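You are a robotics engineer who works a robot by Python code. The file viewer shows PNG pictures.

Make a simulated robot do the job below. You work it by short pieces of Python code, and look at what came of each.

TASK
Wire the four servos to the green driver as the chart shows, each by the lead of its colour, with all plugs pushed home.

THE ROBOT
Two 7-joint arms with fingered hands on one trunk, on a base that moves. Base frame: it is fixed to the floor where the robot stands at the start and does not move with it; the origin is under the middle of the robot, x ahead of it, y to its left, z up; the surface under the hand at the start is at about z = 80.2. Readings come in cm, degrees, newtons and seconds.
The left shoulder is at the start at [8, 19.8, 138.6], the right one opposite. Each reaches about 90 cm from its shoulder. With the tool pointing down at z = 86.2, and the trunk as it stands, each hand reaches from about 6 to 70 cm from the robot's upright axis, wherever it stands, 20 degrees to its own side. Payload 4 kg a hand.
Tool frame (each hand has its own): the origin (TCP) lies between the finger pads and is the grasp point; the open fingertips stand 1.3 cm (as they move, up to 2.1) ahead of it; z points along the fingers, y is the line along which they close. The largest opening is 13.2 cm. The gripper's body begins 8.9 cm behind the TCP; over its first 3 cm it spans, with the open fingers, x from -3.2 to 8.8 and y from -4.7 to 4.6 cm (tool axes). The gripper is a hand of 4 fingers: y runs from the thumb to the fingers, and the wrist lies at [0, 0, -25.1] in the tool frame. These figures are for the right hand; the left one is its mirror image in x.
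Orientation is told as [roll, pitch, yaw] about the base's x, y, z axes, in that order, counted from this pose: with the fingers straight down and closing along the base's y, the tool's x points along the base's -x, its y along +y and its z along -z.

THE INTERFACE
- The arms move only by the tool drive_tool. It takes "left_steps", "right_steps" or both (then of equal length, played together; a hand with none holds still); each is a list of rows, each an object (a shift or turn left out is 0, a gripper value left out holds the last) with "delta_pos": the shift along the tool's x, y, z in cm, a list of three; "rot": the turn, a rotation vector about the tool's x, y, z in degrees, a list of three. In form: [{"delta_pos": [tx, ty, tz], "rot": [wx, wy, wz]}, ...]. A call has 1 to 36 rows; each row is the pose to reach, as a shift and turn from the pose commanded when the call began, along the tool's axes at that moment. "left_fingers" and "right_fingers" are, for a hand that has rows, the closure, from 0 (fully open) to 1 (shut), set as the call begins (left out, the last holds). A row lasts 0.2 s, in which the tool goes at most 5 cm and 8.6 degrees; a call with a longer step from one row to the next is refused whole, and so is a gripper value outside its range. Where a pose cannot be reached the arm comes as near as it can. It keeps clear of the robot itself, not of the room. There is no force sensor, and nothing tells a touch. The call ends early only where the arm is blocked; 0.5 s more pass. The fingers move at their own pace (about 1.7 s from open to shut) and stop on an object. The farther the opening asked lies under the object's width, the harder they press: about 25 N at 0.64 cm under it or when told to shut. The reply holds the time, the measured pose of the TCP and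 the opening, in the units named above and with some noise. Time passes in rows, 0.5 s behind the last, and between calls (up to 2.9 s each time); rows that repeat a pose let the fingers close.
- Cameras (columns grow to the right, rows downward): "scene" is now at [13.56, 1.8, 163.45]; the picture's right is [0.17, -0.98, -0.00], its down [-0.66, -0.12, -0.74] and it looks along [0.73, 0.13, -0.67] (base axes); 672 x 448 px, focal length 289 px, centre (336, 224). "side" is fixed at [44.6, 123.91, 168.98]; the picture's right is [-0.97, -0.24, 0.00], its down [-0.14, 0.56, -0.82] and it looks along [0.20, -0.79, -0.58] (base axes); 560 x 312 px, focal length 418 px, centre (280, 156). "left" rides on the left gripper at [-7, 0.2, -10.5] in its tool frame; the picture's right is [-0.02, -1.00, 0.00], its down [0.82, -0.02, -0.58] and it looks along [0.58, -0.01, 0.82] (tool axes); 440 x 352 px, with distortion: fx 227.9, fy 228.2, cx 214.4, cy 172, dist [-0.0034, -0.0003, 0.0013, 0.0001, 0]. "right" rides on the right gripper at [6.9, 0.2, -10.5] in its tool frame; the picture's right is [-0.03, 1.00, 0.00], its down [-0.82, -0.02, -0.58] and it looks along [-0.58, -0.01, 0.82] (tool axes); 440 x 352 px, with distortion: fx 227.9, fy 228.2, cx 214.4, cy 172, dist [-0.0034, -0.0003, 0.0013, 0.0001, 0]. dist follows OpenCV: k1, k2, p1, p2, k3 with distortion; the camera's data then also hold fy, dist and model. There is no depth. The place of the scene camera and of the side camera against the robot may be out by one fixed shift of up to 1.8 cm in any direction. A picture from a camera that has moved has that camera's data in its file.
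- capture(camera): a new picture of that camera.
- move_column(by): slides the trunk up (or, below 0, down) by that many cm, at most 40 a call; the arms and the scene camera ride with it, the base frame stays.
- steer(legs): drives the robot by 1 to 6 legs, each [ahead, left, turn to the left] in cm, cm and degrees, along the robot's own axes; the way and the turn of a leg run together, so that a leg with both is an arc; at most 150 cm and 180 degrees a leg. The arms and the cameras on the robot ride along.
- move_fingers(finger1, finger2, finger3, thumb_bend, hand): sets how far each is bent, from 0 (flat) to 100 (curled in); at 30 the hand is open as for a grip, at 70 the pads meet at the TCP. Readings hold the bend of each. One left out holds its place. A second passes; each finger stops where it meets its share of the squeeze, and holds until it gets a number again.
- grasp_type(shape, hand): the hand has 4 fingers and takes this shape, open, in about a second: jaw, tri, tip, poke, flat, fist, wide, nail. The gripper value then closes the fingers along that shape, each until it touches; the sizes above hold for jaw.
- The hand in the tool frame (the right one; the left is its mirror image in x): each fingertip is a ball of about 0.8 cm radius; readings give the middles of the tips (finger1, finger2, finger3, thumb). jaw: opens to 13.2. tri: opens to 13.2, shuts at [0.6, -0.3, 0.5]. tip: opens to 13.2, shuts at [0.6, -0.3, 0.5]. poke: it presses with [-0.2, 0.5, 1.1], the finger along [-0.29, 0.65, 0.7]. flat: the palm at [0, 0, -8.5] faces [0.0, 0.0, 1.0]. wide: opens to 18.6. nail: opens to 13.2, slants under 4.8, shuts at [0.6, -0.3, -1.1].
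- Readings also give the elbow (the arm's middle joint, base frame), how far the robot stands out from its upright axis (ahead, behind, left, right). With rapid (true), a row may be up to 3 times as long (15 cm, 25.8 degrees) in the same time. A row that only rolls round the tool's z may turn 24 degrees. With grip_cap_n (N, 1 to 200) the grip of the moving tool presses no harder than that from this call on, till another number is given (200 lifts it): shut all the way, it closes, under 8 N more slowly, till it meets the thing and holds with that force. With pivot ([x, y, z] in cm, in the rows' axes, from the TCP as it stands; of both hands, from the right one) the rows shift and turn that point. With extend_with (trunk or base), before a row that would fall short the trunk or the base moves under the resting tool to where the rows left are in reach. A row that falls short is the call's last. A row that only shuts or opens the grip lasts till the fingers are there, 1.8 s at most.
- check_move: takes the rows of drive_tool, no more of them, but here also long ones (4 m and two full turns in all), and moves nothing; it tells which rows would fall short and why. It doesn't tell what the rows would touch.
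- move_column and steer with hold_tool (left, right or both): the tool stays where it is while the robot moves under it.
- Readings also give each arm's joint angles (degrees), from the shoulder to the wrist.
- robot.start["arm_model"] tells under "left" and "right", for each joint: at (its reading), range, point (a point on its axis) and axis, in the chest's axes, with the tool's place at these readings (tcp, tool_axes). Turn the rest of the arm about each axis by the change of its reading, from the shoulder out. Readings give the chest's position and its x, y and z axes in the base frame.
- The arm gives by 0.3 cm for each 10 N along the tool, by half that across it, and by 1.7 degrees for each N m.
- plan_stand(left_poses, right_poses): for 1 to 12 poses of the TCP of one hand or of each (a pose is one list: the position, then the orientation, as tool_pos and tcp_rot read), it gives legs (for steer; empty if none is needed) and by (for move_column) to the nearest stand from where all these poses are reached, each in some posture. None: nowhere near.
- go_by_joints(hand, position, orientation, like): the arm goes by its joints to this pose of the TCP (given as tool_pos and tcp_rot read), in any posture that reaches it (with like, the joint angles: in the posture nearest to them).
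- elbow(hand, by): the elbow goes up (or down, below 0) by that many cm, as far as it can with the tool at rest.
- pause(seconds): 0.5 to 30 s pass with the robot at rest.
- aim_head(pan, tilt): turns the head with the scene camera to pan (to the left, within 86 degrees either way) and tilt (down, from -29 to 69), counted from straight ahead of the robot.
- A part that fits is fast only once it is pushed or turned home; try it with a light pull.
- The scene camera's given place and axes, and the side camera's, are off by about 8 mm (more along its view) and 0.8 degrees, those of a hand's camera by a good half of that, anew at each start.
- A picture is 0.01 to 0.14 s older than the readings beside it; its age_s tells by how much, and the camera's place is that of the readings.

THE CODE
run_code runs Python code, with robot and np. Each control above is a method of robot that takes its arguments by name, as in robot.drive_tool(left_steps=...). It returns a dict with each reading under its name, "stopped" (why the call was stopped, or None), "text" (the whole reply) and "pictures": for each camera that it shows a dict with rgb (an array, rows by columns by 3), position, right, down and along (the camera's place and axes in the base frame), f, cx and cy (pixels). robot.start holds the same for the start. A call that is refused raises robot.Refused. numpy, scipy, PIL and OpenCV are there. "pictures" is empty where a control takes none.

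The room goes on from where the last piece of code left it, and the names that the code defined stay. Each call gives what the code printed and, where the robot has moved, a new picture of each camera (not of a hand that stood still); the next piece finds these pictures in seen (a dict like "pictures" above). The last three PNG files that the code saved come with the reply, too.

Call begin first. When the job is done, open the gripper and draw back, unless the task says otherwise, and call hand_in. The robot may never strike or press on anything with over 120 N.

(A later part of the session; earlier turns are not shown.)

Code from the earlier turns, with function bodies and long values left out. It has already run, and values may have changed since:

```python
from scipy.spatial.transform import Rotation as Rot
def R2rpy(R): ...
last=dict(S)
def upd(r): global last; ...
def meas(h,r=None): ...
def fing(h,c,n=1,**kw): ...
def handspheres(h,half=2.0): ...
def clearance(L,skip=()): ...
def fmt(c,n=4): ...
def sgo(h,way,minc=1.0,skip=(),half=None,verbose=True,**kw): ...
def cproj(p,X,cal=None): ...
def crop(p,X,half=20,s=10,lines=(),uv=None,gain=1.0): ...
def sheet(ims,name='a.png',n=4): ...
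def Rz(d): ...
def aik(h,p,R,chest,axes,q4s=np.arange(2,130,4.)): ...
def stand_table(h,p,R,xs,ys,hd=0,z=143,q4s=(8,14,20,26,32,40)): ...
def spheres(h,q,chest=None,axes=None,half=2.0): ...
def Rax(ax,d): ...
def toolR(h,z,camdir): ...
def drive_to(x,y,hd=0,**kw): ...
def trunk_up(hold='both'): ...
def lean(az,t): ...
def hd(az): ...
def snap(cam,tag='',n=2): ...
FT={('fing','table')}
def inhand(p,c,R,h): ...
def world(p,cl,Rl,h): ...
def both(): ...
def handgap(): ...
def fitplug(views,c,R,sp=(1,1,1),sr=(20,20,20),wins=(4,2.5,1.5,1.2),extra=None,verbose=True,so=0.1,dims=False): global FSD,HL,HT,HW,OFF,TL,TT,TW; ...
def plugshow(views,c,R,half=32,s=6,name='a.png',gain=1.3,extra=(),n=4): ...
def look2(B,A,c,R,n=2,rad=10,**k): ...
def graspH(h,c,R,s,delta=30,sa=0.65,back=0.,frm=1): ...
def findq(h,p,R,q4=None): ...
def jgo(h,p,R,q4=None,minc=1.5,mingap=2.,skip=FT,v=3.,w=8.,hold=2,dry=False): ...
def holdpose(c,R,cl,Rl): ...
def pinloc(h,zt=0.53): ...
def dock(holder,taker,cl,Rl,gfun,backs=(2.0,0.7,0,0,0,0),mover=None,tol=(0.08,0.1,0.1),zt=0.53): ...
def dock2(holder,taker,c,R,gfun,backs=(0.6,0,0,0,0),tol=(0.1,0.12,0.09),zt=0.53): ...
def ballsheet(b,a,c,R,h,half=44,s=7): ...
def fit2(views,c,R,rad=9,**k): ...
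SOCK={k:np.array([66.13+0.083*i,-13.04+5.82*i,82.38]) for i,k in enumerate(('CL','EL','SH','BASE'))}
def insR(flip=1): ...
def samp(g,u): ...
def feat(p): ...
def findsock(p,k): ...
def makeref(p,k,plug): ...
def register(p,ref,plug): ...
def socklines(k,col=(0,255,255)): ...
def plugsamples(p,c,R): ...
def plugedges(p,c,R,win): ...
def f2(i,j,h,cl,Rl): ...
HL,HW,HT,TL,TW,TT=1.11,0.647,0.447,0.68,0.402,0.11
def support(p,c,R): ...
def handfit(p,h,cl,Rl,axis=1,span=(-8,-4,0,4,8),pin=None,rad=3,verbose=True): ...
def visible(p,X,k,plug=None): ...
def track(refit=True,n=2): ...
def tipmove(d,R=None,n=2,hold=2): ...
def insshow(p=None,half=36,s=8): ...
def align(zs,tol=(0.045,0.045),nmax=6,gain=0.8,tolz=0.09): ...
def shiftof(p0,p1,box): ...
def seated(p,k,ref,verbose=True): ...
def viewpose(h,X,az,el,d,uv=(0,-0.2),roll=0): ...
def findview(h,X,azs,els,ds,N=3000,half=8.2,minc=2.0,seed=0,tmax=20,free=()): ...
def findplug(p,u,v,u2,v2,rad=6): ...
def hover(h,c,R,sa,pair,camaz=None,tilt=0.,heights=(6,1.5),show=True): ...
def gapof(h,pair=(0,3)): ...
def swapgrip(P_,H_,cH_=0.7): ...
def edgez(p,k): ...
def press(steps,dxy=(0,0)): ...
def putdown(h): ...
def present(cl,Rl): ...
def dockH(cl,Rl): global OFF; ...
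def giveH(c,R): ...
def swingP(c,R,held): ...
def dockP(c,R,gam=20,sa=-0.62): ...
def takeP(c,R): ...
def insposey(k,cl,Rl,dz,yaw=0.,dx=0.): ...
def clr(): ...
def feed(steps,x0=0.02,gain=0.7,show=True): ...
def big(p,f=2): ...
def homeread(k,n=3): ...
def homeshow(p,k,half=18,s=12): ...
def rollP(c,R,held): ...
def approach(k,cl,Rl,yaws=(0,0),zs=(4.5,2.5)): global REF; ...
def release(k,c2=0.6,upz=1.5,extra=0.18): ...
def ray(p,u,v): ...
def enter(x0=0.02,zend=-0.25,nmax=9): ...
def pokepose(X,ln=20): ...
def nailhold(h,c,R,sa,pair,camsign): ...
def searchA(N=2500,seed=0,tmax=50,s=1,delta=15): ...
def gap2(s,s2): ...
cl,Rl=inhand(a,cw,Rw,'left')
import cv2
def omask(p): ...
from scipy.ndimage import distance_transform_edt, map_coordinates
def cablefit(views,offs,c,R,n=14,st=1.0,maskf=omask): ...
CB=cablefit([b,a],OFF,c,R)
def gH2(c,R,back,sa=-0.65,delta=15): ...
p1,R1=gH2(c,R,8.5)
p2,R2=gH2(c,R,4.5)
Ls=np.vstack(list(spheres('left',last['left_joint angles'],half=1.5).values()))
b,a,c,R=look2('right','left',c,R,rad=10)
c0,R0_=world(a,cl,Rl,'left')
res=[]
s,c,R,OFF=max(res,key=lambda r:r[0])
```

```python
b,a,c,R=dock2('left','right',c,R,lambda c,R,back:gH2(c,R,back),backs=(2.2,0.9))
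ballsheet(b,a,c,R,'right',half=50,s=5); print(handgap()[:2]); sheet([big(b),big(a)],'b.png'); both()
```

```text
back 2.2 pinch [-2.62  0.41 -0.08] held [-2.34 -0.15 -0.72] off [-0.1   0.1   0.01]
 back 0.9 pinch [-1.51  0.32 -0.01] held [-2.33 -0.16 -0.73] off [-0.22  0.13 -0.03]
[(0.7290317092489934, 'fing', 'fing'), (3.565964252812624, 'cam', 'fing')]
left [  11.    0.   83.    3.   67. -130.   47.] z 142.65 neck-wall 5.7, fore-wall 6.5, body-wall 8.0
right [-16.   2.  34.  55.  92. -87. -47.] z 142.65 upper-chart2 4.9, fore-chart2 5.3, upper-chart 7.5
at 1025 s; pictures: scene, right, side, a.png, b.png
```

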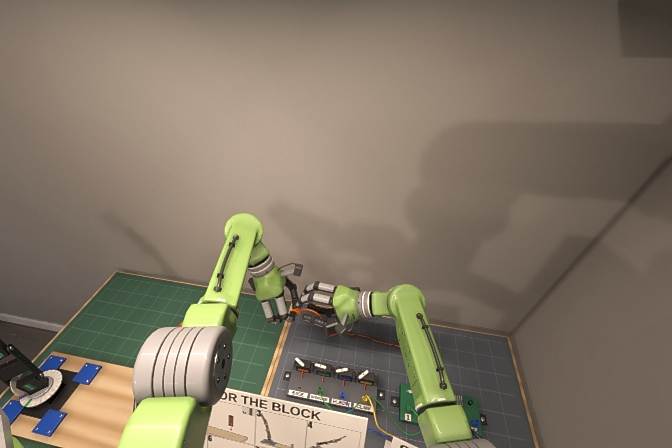

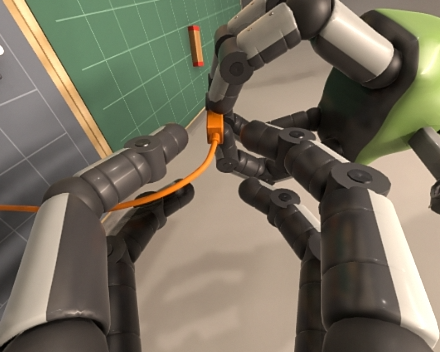

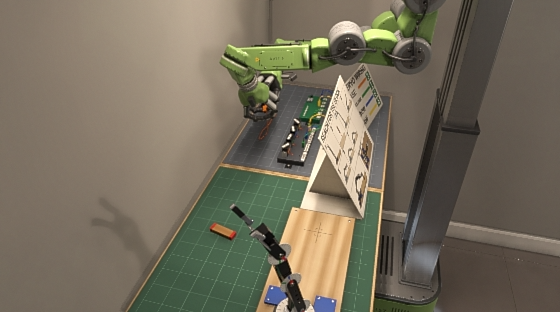

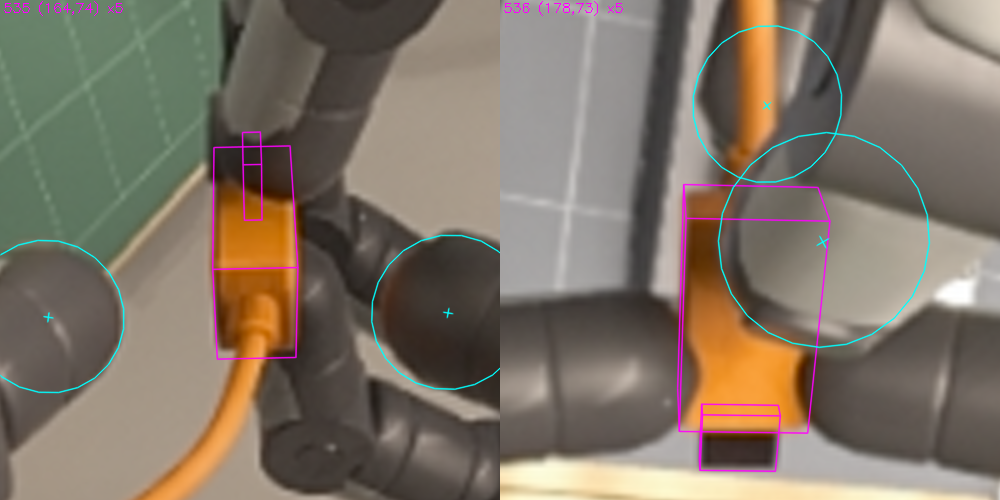

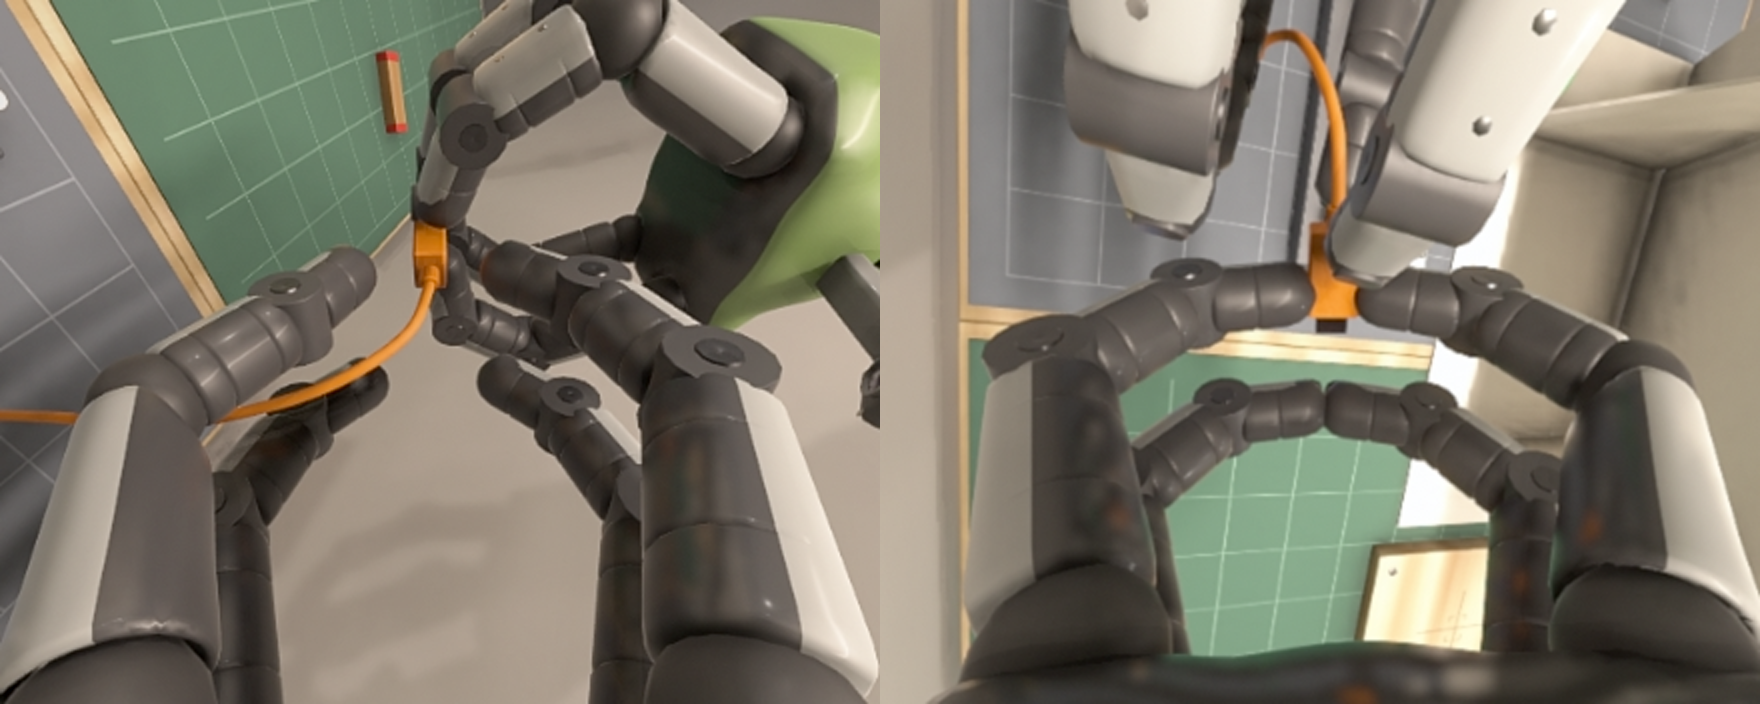

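```python
print(c)
clx,Rlx=inhand(a,np.array([78.11,6.87,100.84]),R0_,'left')
b,a,c,R=dock('left','right',clx,Rlx,lambda c,R,back:gH2(c,R,back,sa=-0.68),backs=(0.35,0,0,0),tol=(0.07,0.07,0.09))
OFF=[np.zeros(3),world(a,cl,Rl,'left')[0]-c]; print(OFF)
ballsheet(b,a,c,R,'right',half=50,s=6); print(handgap()[:2]); sheet([big(b),big(a)],'b.png')
```

```text
[ 78.22   6.8  101.  ]
 back 0.35 pinch [-0.92 -0.03  0.05] vis-kin [ 0.03 -0.16  0.19]
 back 0 pinch [-0.88  0.06 -0.04] vis-kin [ 0.08 -0.09  0.13]
 back 0 pinch [-0.65  0.    0.03] vis-kin [ 0.2  -0.02  0.23]
[array([0., 0., 0.]), array([-0.3 ,  0.09, -0.14])]
[(0.17394984480255415, 'fing', 'fing'), (3.3504055082634845, 'cam', 'fing')]
at 1028 s; pictures: scene, right, side, a.png, b.png
```

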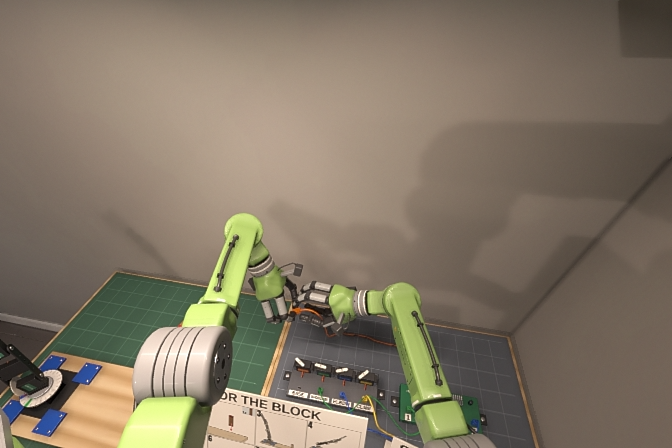

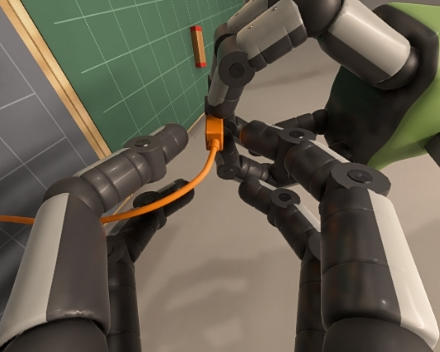

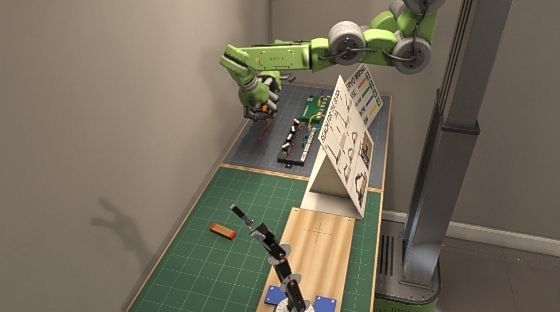

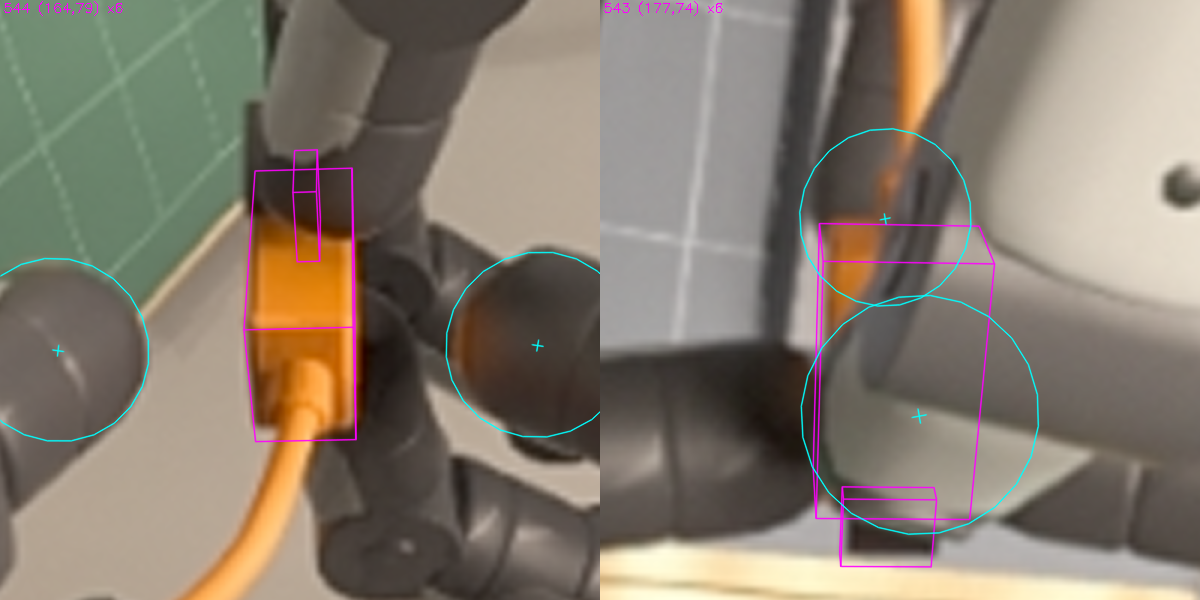

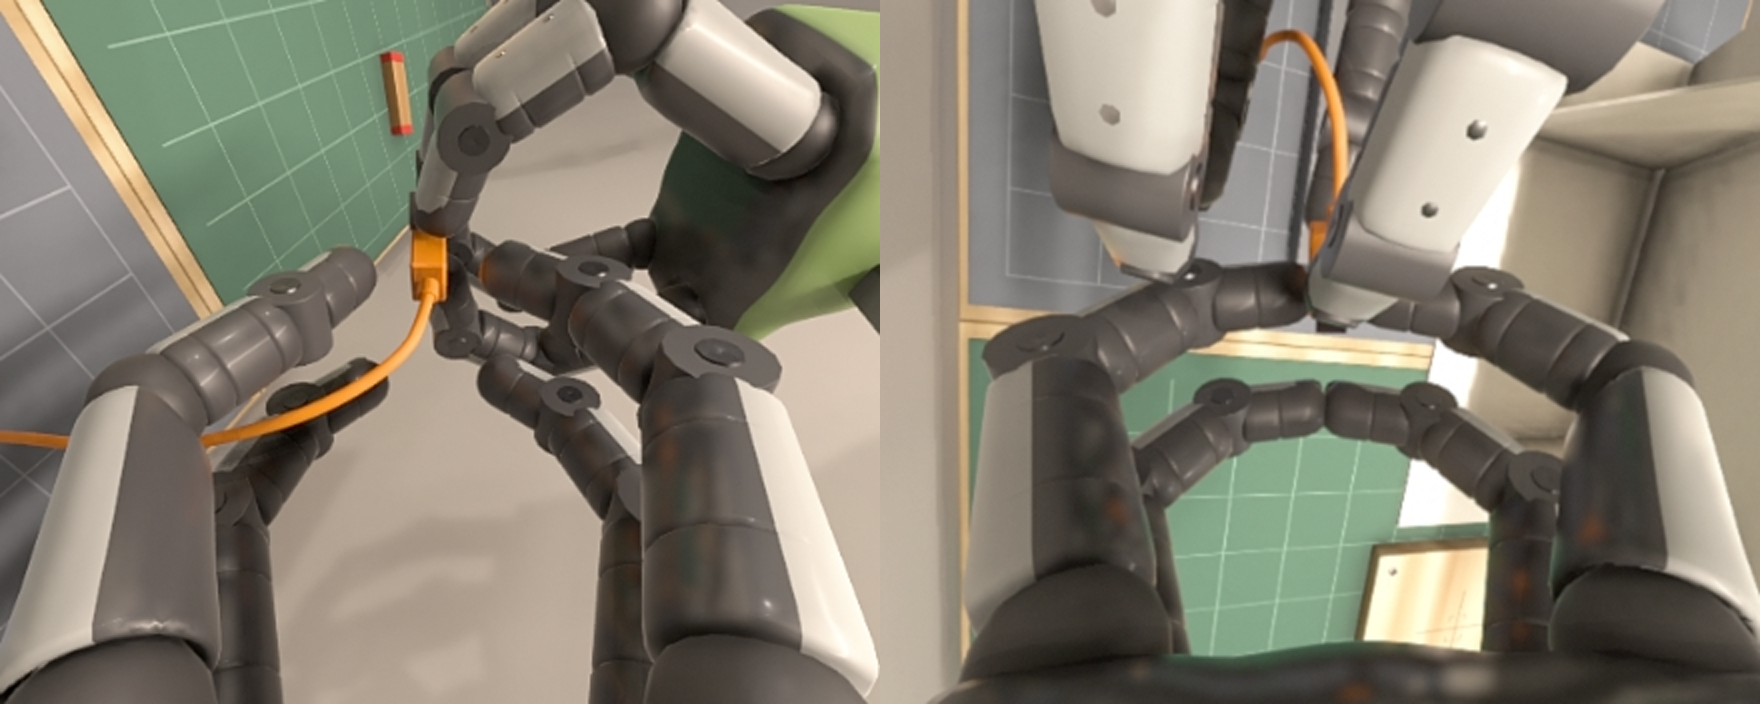

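```python
fing('right',0.96,grip_cap_n=200); upd(robot.pause(seconds=0.5)); print(last['right_fingertips'],gapof('right'),gapof('left'))
b=snap('right','',2); a=snap('left','',2)
sheet([crop(b,c,50,6,gain=1.4),crop(a,c,50,6,gain=1.4)])
```

```text
[[1.83, 1.02, 0.5], [-1.83, 0.67, 0.39], [-1.77, -0.82, 0.42], [1.87, -1.11, 0.5]] 2.13 2.48
at 1030 s; pictures: scene, right, side, a.png
```

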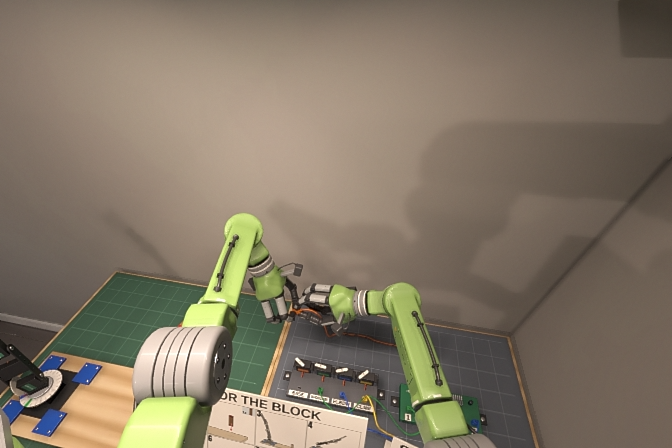

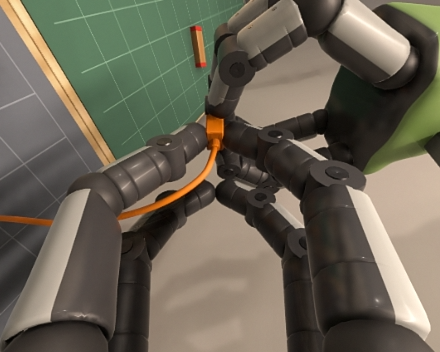

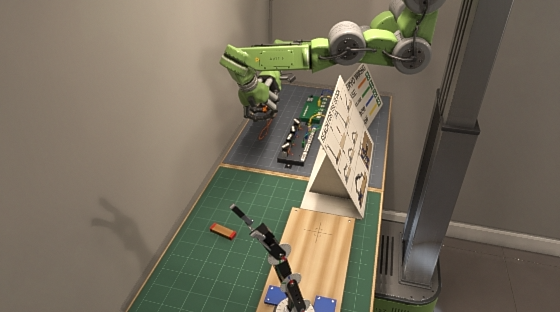

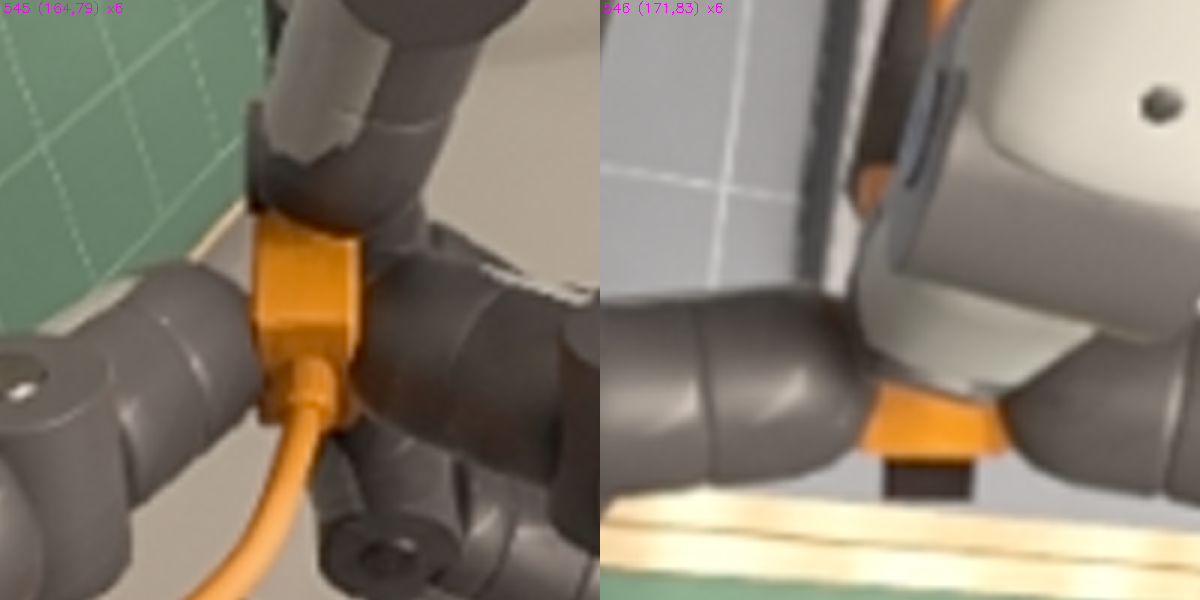

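```python
swapgrip('right','left',0.8); upd(robot.pause(seconds=0.5)); print(last['right_fingertips'],last['left_fingertips'])
p,Rt=meas('left'); sgo('left',[(p+R[:,0]*2.8,Rt)],v=0.8,verbose=False,hold=2)
b,a,c,R=look2('right','left',c,R,rad=7,so=0.12); cl,Rl=inhand(b,c,R,'right'); plugshow([b,a],c,R,half=36,s=6,name='b.png')
print('two views: gamma %.1f'%np.degrees(np.arctan2(Rl[0,0],Rl[2,0])),cl,Rl.round(3).tolist(),'pinch',Rl.T@(pinloc('right')-cl),OFF); handfit(b,'right',cl,Rl,axis=2)
sheet([big(b),big(a)],'a.png')
```

```text
[[1.76, 1.04, 0.46], [-1.81, 0.53, 0.22], [-1.83, -0.49, 0.31], [1.8, -0.89, 0.47]] [[-1.82, 2.09, -1.04], [1.85, 2.1, -1.12], [1.81, -2.09, -1.12], [-1.85, -2.13, -0.93]]
two views: gamma 14.6 [1.99 0.15 1.16] [[0.252, 0.968, 0.01], [-0.055, 0.004, 0.998], [0.966, -0.252, 0.054]] pinch [-0.65 -0.02 -0.13] [array([0., 0., 0.]), array([-0.29, -0.09,  0.04])]
grip: gamma 14.3 yaw -0.6 roll 0.2 pinch [-0.65 -0.03 -0.03] support 8.12
at 1034 s; pictures: scene, left, side, b.png, a.png
```

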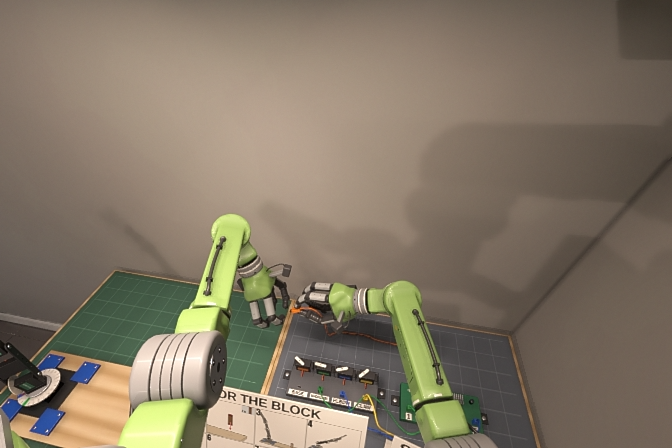

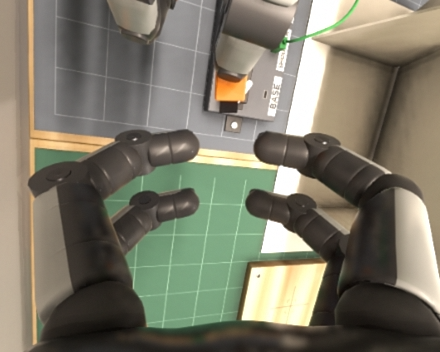

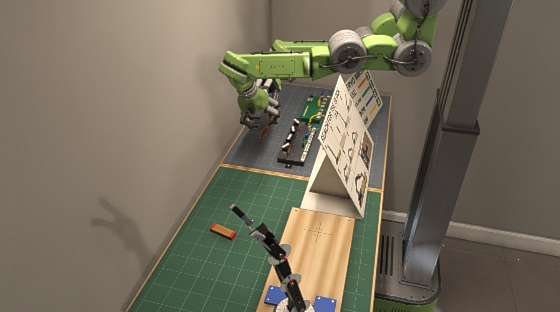

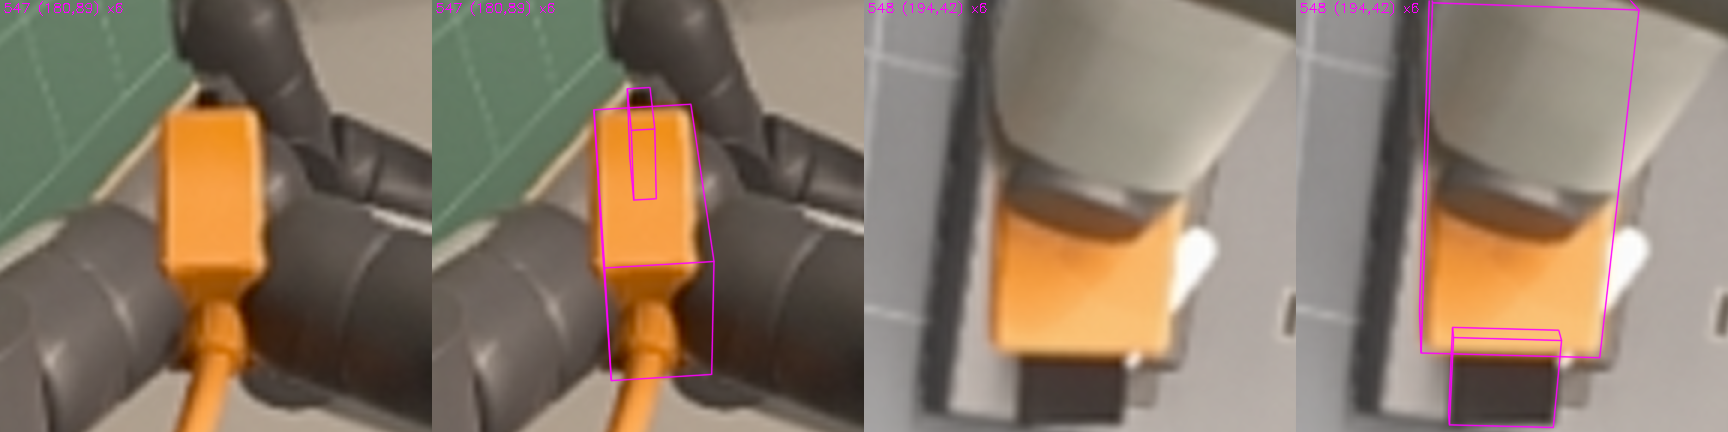

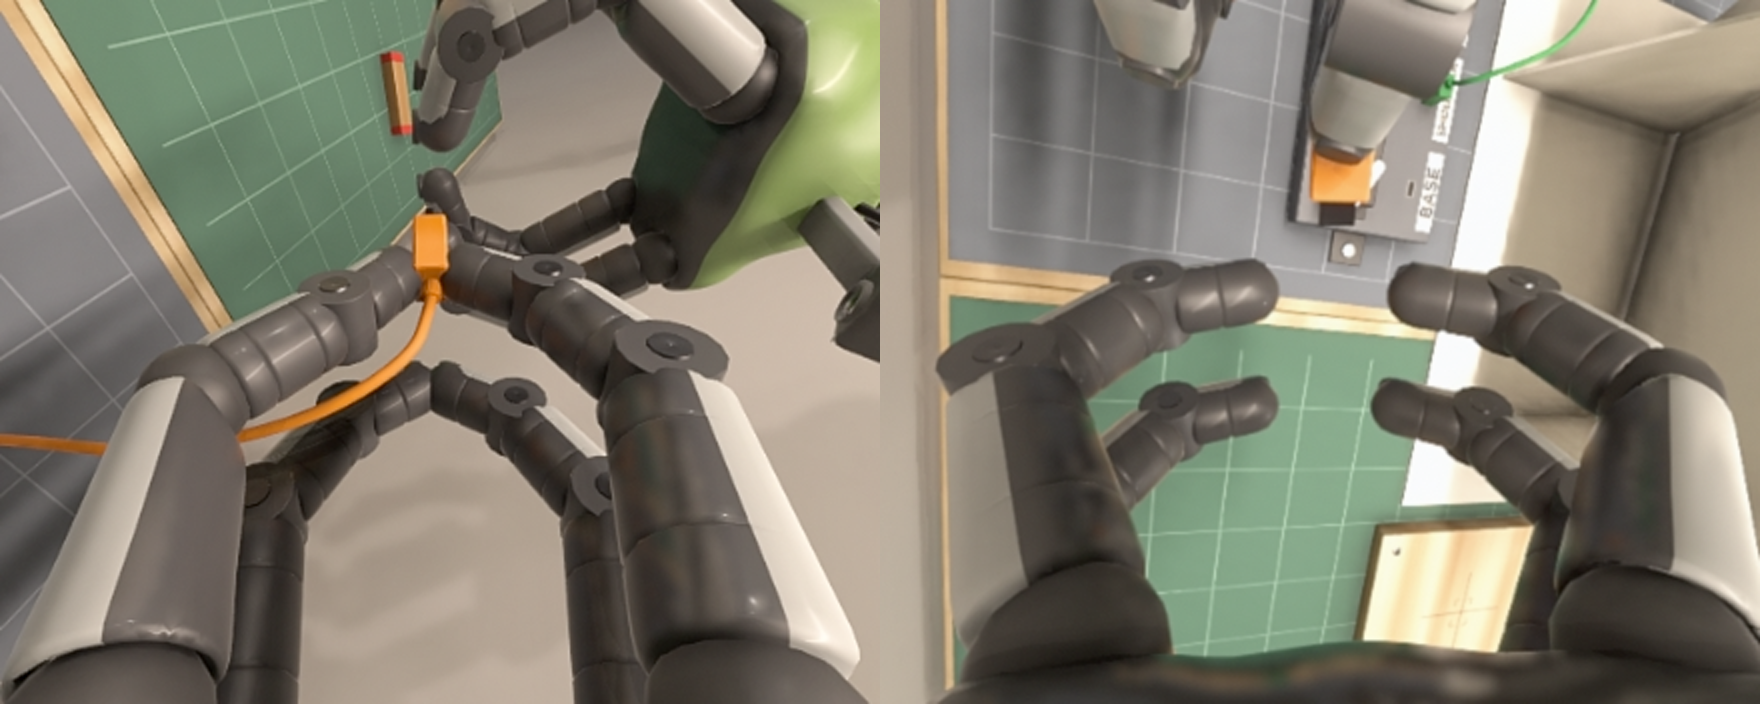

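```python
cl,Rl=handfit(b,'right',cl,Rl,axis=2)
plugshow([b],*world(b,cl,Rl,'right'),half=36,s=7,name='b.png')
p,Rt=meas('left'); sgo('left',[(p+np.array([0,4,4]),Rt)],v=1.5)
print({k:v.round(2).tolist() for k,v in SOCK.items()})
def insposef(k,cl,Rl,dz,yaw=0.,dx=0.,dy=0.,flip=-1):
    R=Rz(yaw)@insR(flip); c=SOCK[k]+[dx,dy,dz]-R[:,0]*(HL+TL); return holdpose(c,R,cl,Rl)
for dz in (-0.7,10):
    p_,R_=insposef(3,cl,Rl,dz); print(dz,p_,R2rpy(R_))
    stand_table('right',p_,R_,[20,22,24,26,28],[-10,-14,-18,-22])
    for bx,by in ((28,-10),(26,-14),(24,-14),(24,-18),(28,-18)):
        print((bx,by),[q.round().tolist() for q in aik('right',p_,R_,np.array([bx+.4,by,143]),np.eye(3),(14,26,40)) if q[2]>0 and q[5]<0])
```

```text
grip: gamma 14.3 yaw -0.6 roll 0.2 pinch [-0.65 -0.03 -0.03] support 8.12
left [ 76.8   15.32 102.63] [-17.3 -20.5 -77.1] q [  19.    2.   82.   10.   80. -150.   57.] pred [  19.    4.   83.    3.   75. -143.   50.] z 141.35 | neck-wall 6.3, fore-wall 7.1, body-wall 8.6
{'CL': [66.13, -13.04, 82.38], 'EL': [66.21, -7.22, 82.38], 'SH': [66.3, -1.4, 82.38], 'BASE': [66.38, 4.42, 82.38], 1: [66.0, -24.27, 82.44], 2: [65.96, -27.47, 82.44], 3: [65.91, -30.68, 82.44], 4: [65.86, -33.88, 82.44], 5: [65.82, -37.08, 82.44], 6: [65.78, -40.28, 82.44]}
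-0.7 [ 66.03 -29.04  85.14] [  0.64 -14.28  89.22]
   x: [20, 22, 24, 26, 28]
 -10  7.4/ 5.2  7.6/ 5.3  7.8/ 5.6  7.3/ 5.8  7.2/ 6.2
 -14  7.5/ 5.3  7.7/ 5.5  7.9/ 5.7  7.4/ 6.0  7.3/ 6.3
 -18  7.6/ 5.3  7.8/ 5.6  8.0/ 5.8  7.6/ 6.1  7.5/ 6.5
 -22  7.7/ 5.4  7.9/ 5.6  8.1/ 5.9  8.0/ 6.2  7.6/ 6.5
(28, -10) [[10.0, -46.0, 92.0, 26.0, 41.0, -90.0, -167.0], [10.0, -43.0, 81.0, 40.0, 44.0, -97.0, -163.0]]
(26, -14) [[3.0, -41.0, 88.0, 26.0, 41.0, -89.0, -160.0], [3.0, -38.0, 77.0, 40.0, 44.0, -96.0, -156.0]]
(24, -14) [[3.0, -35.0, 91.0, 14.0, 40.0, -86.0, -162.0], [3.0, -34.0, 83.0, 26.0, 42.0, -91.0, -158.0], [3.0, -32.0, 72.0, 40.0, 44.0, -98.0, -154.0]]
(24, -18) [[-4.0, -34.0, 91.0, 14.0, 39.0, -84.0, -156.0], [-4.0, -34.0, 83.0, 26.0, 41.0, -89.0, -153.0], [-4.0, -32.0, 72.0, 40.0, 43.0, -96.0, -149.0]]
(28, -18) [[-5.0, -47.0, 93.0, 26.0, 40.0, -85.0, -155.0], [-5.0, -45.0, 82.0, 40.0, 42.0, -92.0, -151.0]]
10 [ 66.03 -29.04  95.84] [  0.64 -14.28  89.22]
   x: [20, 22, 24, 26, 28]
 -10 13.3/13.0 13.3/13.3 13.3/13.3     -         -    
 -14 13.3/13.1 13.3/13.3     -         -         -    
 -18 13.3/13.2 13.3/13.3     -         -         -    
 -22 13.3/13.1 13.3/13.3 13.3/13.3     -         -    
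(28, -10) []
(26, -14) []
(24, -14) []
(24, -18) []
(28, -18) []
at 1035 s; pictures: scene, left, side, b.png
```

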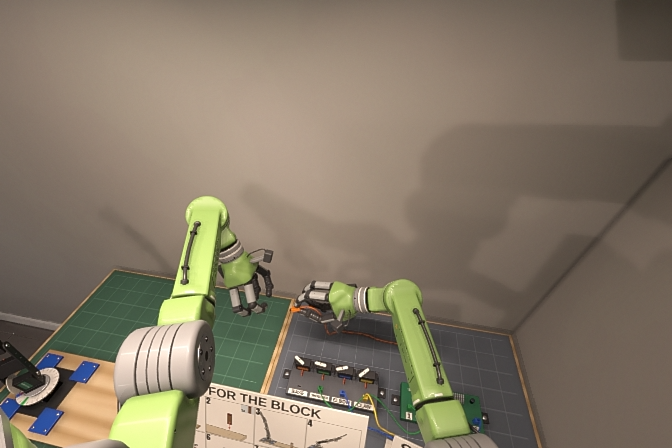

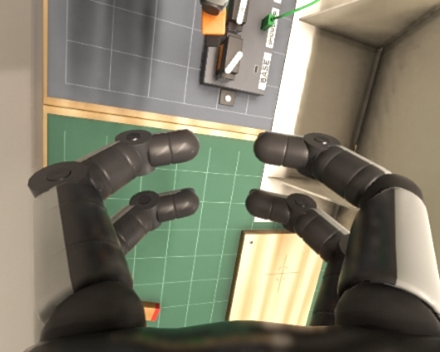

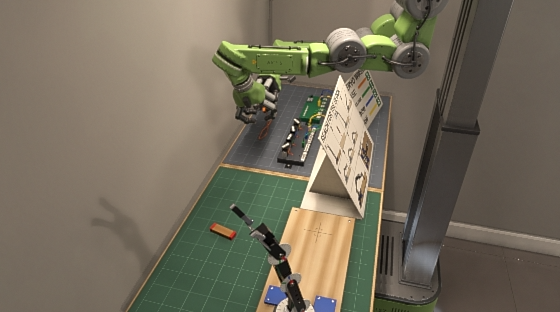

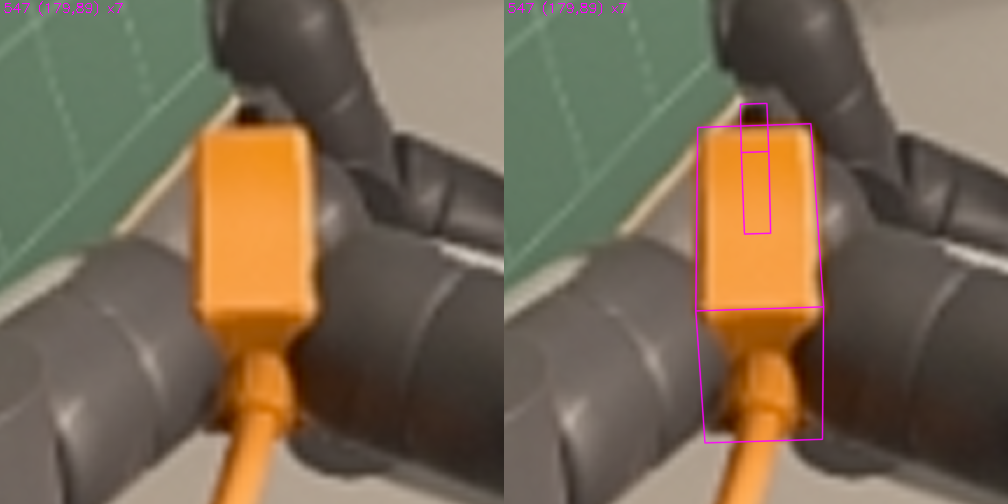

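```python
print([j['range'] for j in robot.start['arm_model']['right']['joints']] if 'joints' in robot.start['arm_model']['right'] else robot.start['arm_model']['right'].keys())
for bx,by in ((27.8,-10.3),(24,-16),(22,-18)):
  for dz,yaw in ((14,-40),(10,-20),(10,0),(6,0),(3,0)):
    p_,R_=insposef(3,cl,Rl,dz,yaw)
    print((bx,by),dz,yaw,[q.round().astype(int).tolist() for q in aik('right',p_,R_,np.array([bx+.4,by,143]),np.eye(3),(14,30,45,60)) if q[2]>0 and q[5]<0])
```

```text
dict_keys(['at', 'range', 'point', 'axis', 'slides', 'tcp', 'tool_axes'])
(27.8, -10.3) 14 -40 []
(27.8, -10.3) 10 -20 [[10, -56, 90, 60, 51, -112, -132]]
(27.8, -10.3) 10 0 [[10, -50, 85, 60, 56, -122, -145]]
(27.8, -10.3) 6 0 [[10, -51, 92, 45, 48, -107, -155], [10, -45, 77, 60, 53, -116, -149]]
(27.8, -10.3) 3 0 [[10, -47, 85, 45, 47, -104, -158], [10, -41, 70, 60, 51, -112, -152]]
(24, -16) 14 -40 [[-3, -52, 92, 60, 47, -111, -100]]
(24, -16) 10 -20 [[-1, -43, 80, 60, 51, -114, -119]]
(24, -16) 10 0 [[-1, -43, 91, 45, 52, -114, -140], [-1, -37, 76, 60, 57, -123, -133]]
(24, -16) 6 0 [[-1, -39, 83, 45, 49, -108, -144], [-1, -33, 68, 60, 53, -117, -138]]
(24, -16) 3 0 [[-1, -39, 89, 30, 44, -97, -152], [-1, -36, 76, 45, 47, -104, -147], [-1, -30, 61, 60, 51, -112, -142]]
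(22, -18) 14 -40 [[-6, -43, 86, 60, 48, -114, -95]]
(22, -18) 10 -20 [[-4, -41, 90, 45, 47, -107, -121], [-4, -35, 75, 60, 51, -115, -115]]
(22, -18) 10 0 [[-4, -35, 85, 45, 53, -115, -136], [-4, -29, 70, 60, 58, -124, -129]]
(22, -18) 6 0 [[-4, -35, 90, 30, 46, -102, -145], [-4, -32, 77, 45, 49, -109, -140], [-4, -26, 62, 60, 54, -117, -134]]
(22, -18) 3 0 [[-4, -33, 95, 14, 41, -90, -152], [-4, -32, 84, 30, 44, -98, -148], [-4, -29, 71, 45, 47, -105, -143], [-4, -23, 56, 60, 51, -112, -138]]
at 1035 s; pictures: none, as the robot has not moved
```

```python
print({k:v for k,v in last.items() if 'stand' in k or 'out' in k})
upd(robot.grasp_type(shape='tip',hand='left')); fing('left',0.82)
jgo('left',[82,18,111],toolR('left',lean(130,30),hd(-50)),q4=30); trunk_up()
Rm=Rz(-80)@insR(-1); Rm=Rax('x',35)@Rm; print(Rm.round(2))
pm=holdpose(np.array([79,-10,98.]),Rm,cl,Rl); print(pm[0],R2rpy(pm[1]),findq('right',*pm))
jgo('right',*pm,v=2,w=6,dry=True); both()
```

```text
{'stands out': [60.5, 27.5, 42.0, 28.1], "left joints allow a turn about the tool's z of": [240.0, -120.0], "right joints allow a turn about the tool's z of": [240.0, -130.0], 'left hand out of reach, approached as far as the arm can': 'row 1', 'right hand out of reach, approached as far as the arm can': 'row 1'}
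left [ 82.23  18.   110.93] err 0.2 q [  26.  -16.   92.   38.   77. -130.   71.] plan [  26.  -16.   88.   42.   78. -131.   72.] z 140.71 fing-wall 7.0, cam-wall 8.7 | path fing-wall 7.1 gap 5.6
[[ 0.   -0.99 -0.16]
 [ 0.57 -0.13  0.81]
 [-0.82 -0.09  0.57]]
[ 80.64 -10.79  99.41] [ 36.92 -16.93  -0.86] [ -6.72 -28.75  88.31  30.    61.21 -84.97 -69.82]
dry right [ -7. -29.  88.  30.  61. -85. -70.] upper-chart2 6.0, fore-chart2 6.4, upper-chart 7.8, fore-chart 8.0 gap 12.0 z 99..100
left [  26.  -17.   90.   38.   74. -126.   67.] z 142.59 fing-wall 7.1, cam-wall 8.8, body-wall 9.8
right [-17.   1.  41.  46.  91. -84. -49.] z 142.59 upper-chart2 5.6, fore-chart2 6.0, upper-chart 7.1
at 1043 s; pictures: scene, left, side
```

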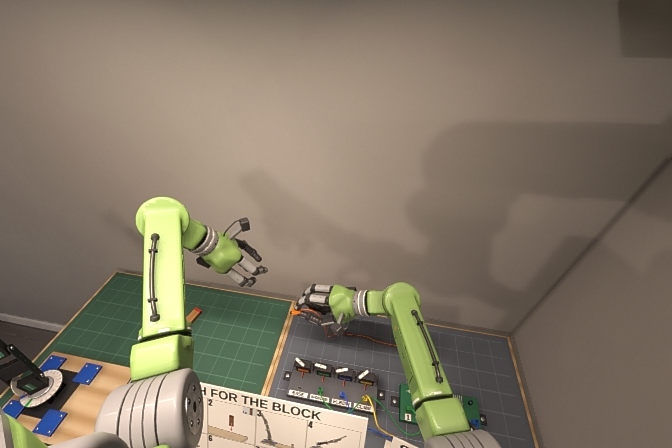

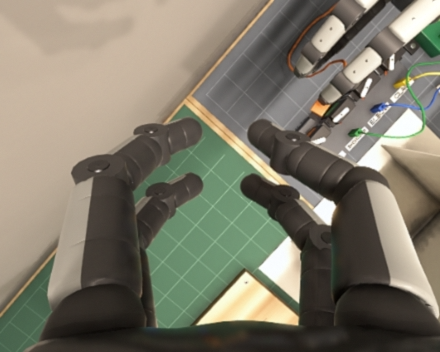

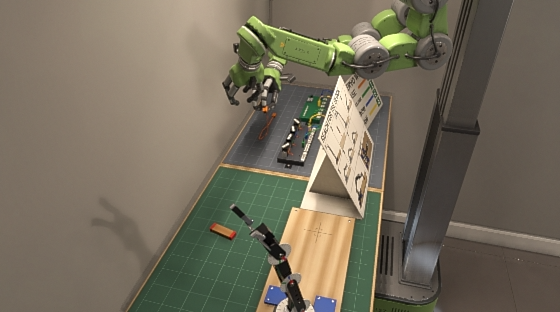

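```python
jgo('right',*pm,v=2,w=6); trunk_up(); both()
# clearance after a base shift, arms riding along
for h in ('left','right'):
    for f in (0.5,1):
        ch=np.array(last['chest position'])+f*np.array([23-27.8,-16+10.3,0])
        print(h,f,fmt(clearance(spheres(h,last[h+'_joint angles'],ch,np.array(last['chest axes']).T,half=2),FT),3))
b=snap('right','',2); handfit(b,'right',cl,Rl,axis=2); sheet([big(b)],'b.png')
```

```text
right [ 80.57 -10.96  99.3 ] err 0.2 q [  -6.  -17.   53.   67.   66. -100.  -56.] plan [ -7. -29.  88.  30.  61. -85. -70.] z 142.57 upper-chart2 7.1, fore-chart2 7.5 | path upper-chart2 6.0 gap 12.0
left [  26.  -17.   90.   38.   74. -126.   67.] z 142.57 fing-wall 7.1, cam-wall 8.8, body-wall 9.8
right [  -6.  -17.   53.   67.   66. -100.  -56.] z 142.57 upper-chart2 7.1, fore-chart2 7.5, fing-wall 10.1
left 0.5 fing-wall 9.5, cam-wall 11.2, body-wall 12.2
left 1 fing-wall 11.9, upper-chart 13.4, cam-wall 13.6
right 0.5 upper-chart2 7.3, fore-chart2 7.7, fing-servo 10.6
right 1 upper-chart2 7.8, fore-chart2 8.2, cam-chart2 9.5
grip: gamma 13.9 yaw 0.3 roll 0.1 pinch [-0.65 -0.03 -0.01] support 7.41
at 1045 s; pictures: scene, right, side, b.png
```

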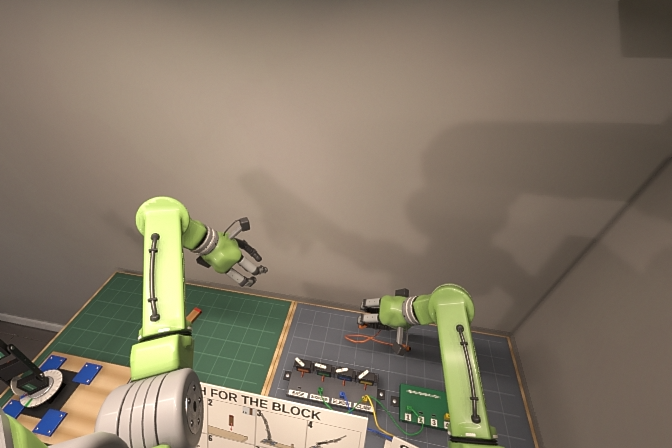

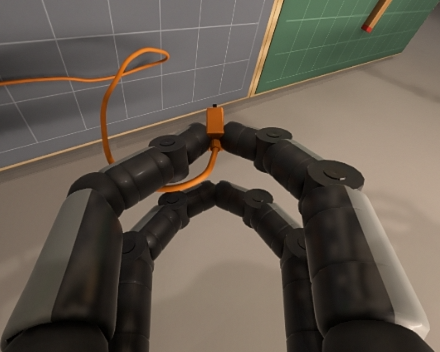

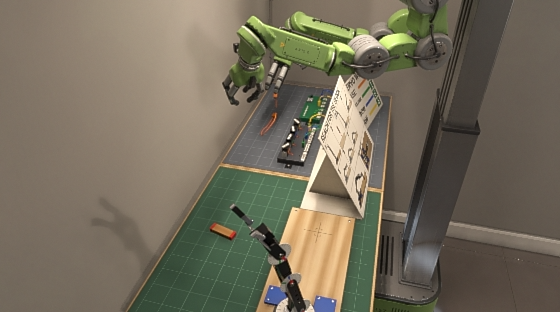

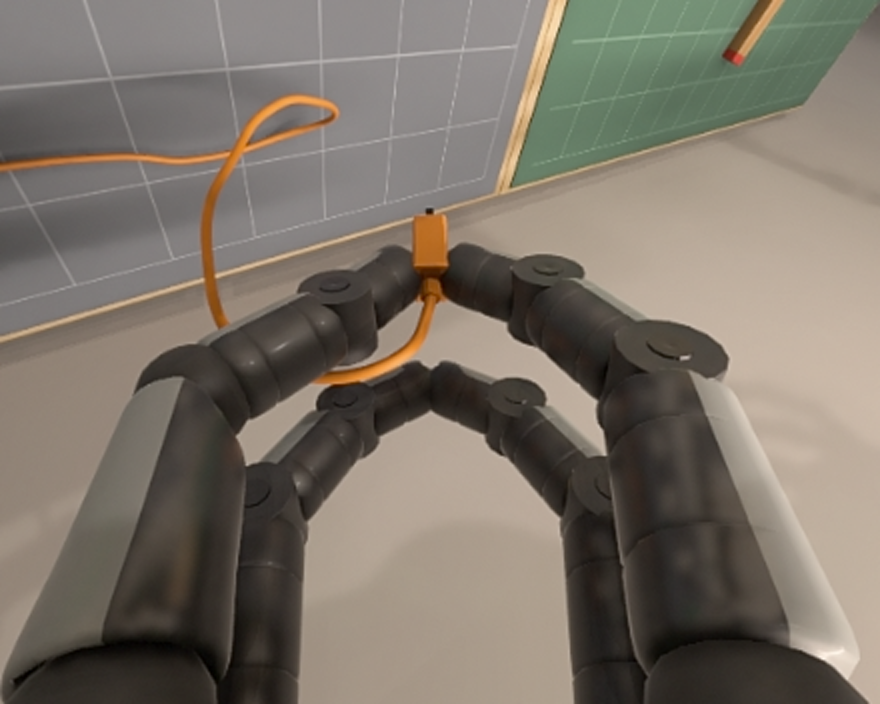

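```python
drive_to(23,-16); trunk_up(); both()
w1=insposef(3,cl,Rl,13,-45,dx=8,dy=3); w2=insposef(3,cl,Rl,10,-10,dx=3); w3=insposef(3,cl,Rl,8,0,dx=1)
r=sgo('right',[w1,w2,w3],v=2,w=6,skip=FT,hold=2); trunk_up(); both()
b=snap('right','',3); cl,Rl=handfit(b,'right',cl,Rl,axis=2)
sheet([big(b),crop(b,SOCK[3]+[0,0,1],50,7,[socklines(3),socklines(2)],gain=1.4)],'b.png')
```

```text
base [23.54, -16.15, 0.1] None
left [  26.  -17.   90.   38.   74. -126.   67.] z 142.89 fing-wall 11.9, cam-wall 13.7, upper-chart 13.7
right [ -6. -17.  53.  67.  65. -99. -57.] z 142.89 upper-chart2 8.0, fore-chart2 8.4, cam-chart2 9.5
right [ 66.81 -29.1   93.65] [  0.9 -14.1  89. ] q [  -1.  -21.   49.   76.   63. -131. -127.] pred [  -1.  -20.   48.   76.   63. -131. -126.] z 142.89 | upper-chart2 8.0, fing-chart2 8.1, fore-chart2 8.1
left [  26.  -17.   90.   38.   74. -126.   67.] z 142.89 fing-wall 11.9, cam-wall 13.6, upper-chart 13.7
right [  -1.  -21.   49.   76.   63. -131. -127.] z 142.89 upper-chart2 8.0, fing-chart2 8.1, fore-chart2 8.1
grip: gamma 13.8 yaw -0.3 roll -0.1 pinch [-0.66 -0.04 -0.03] support 7.67
at 1052 s; pictures: scene, right, left, side, b.png
```

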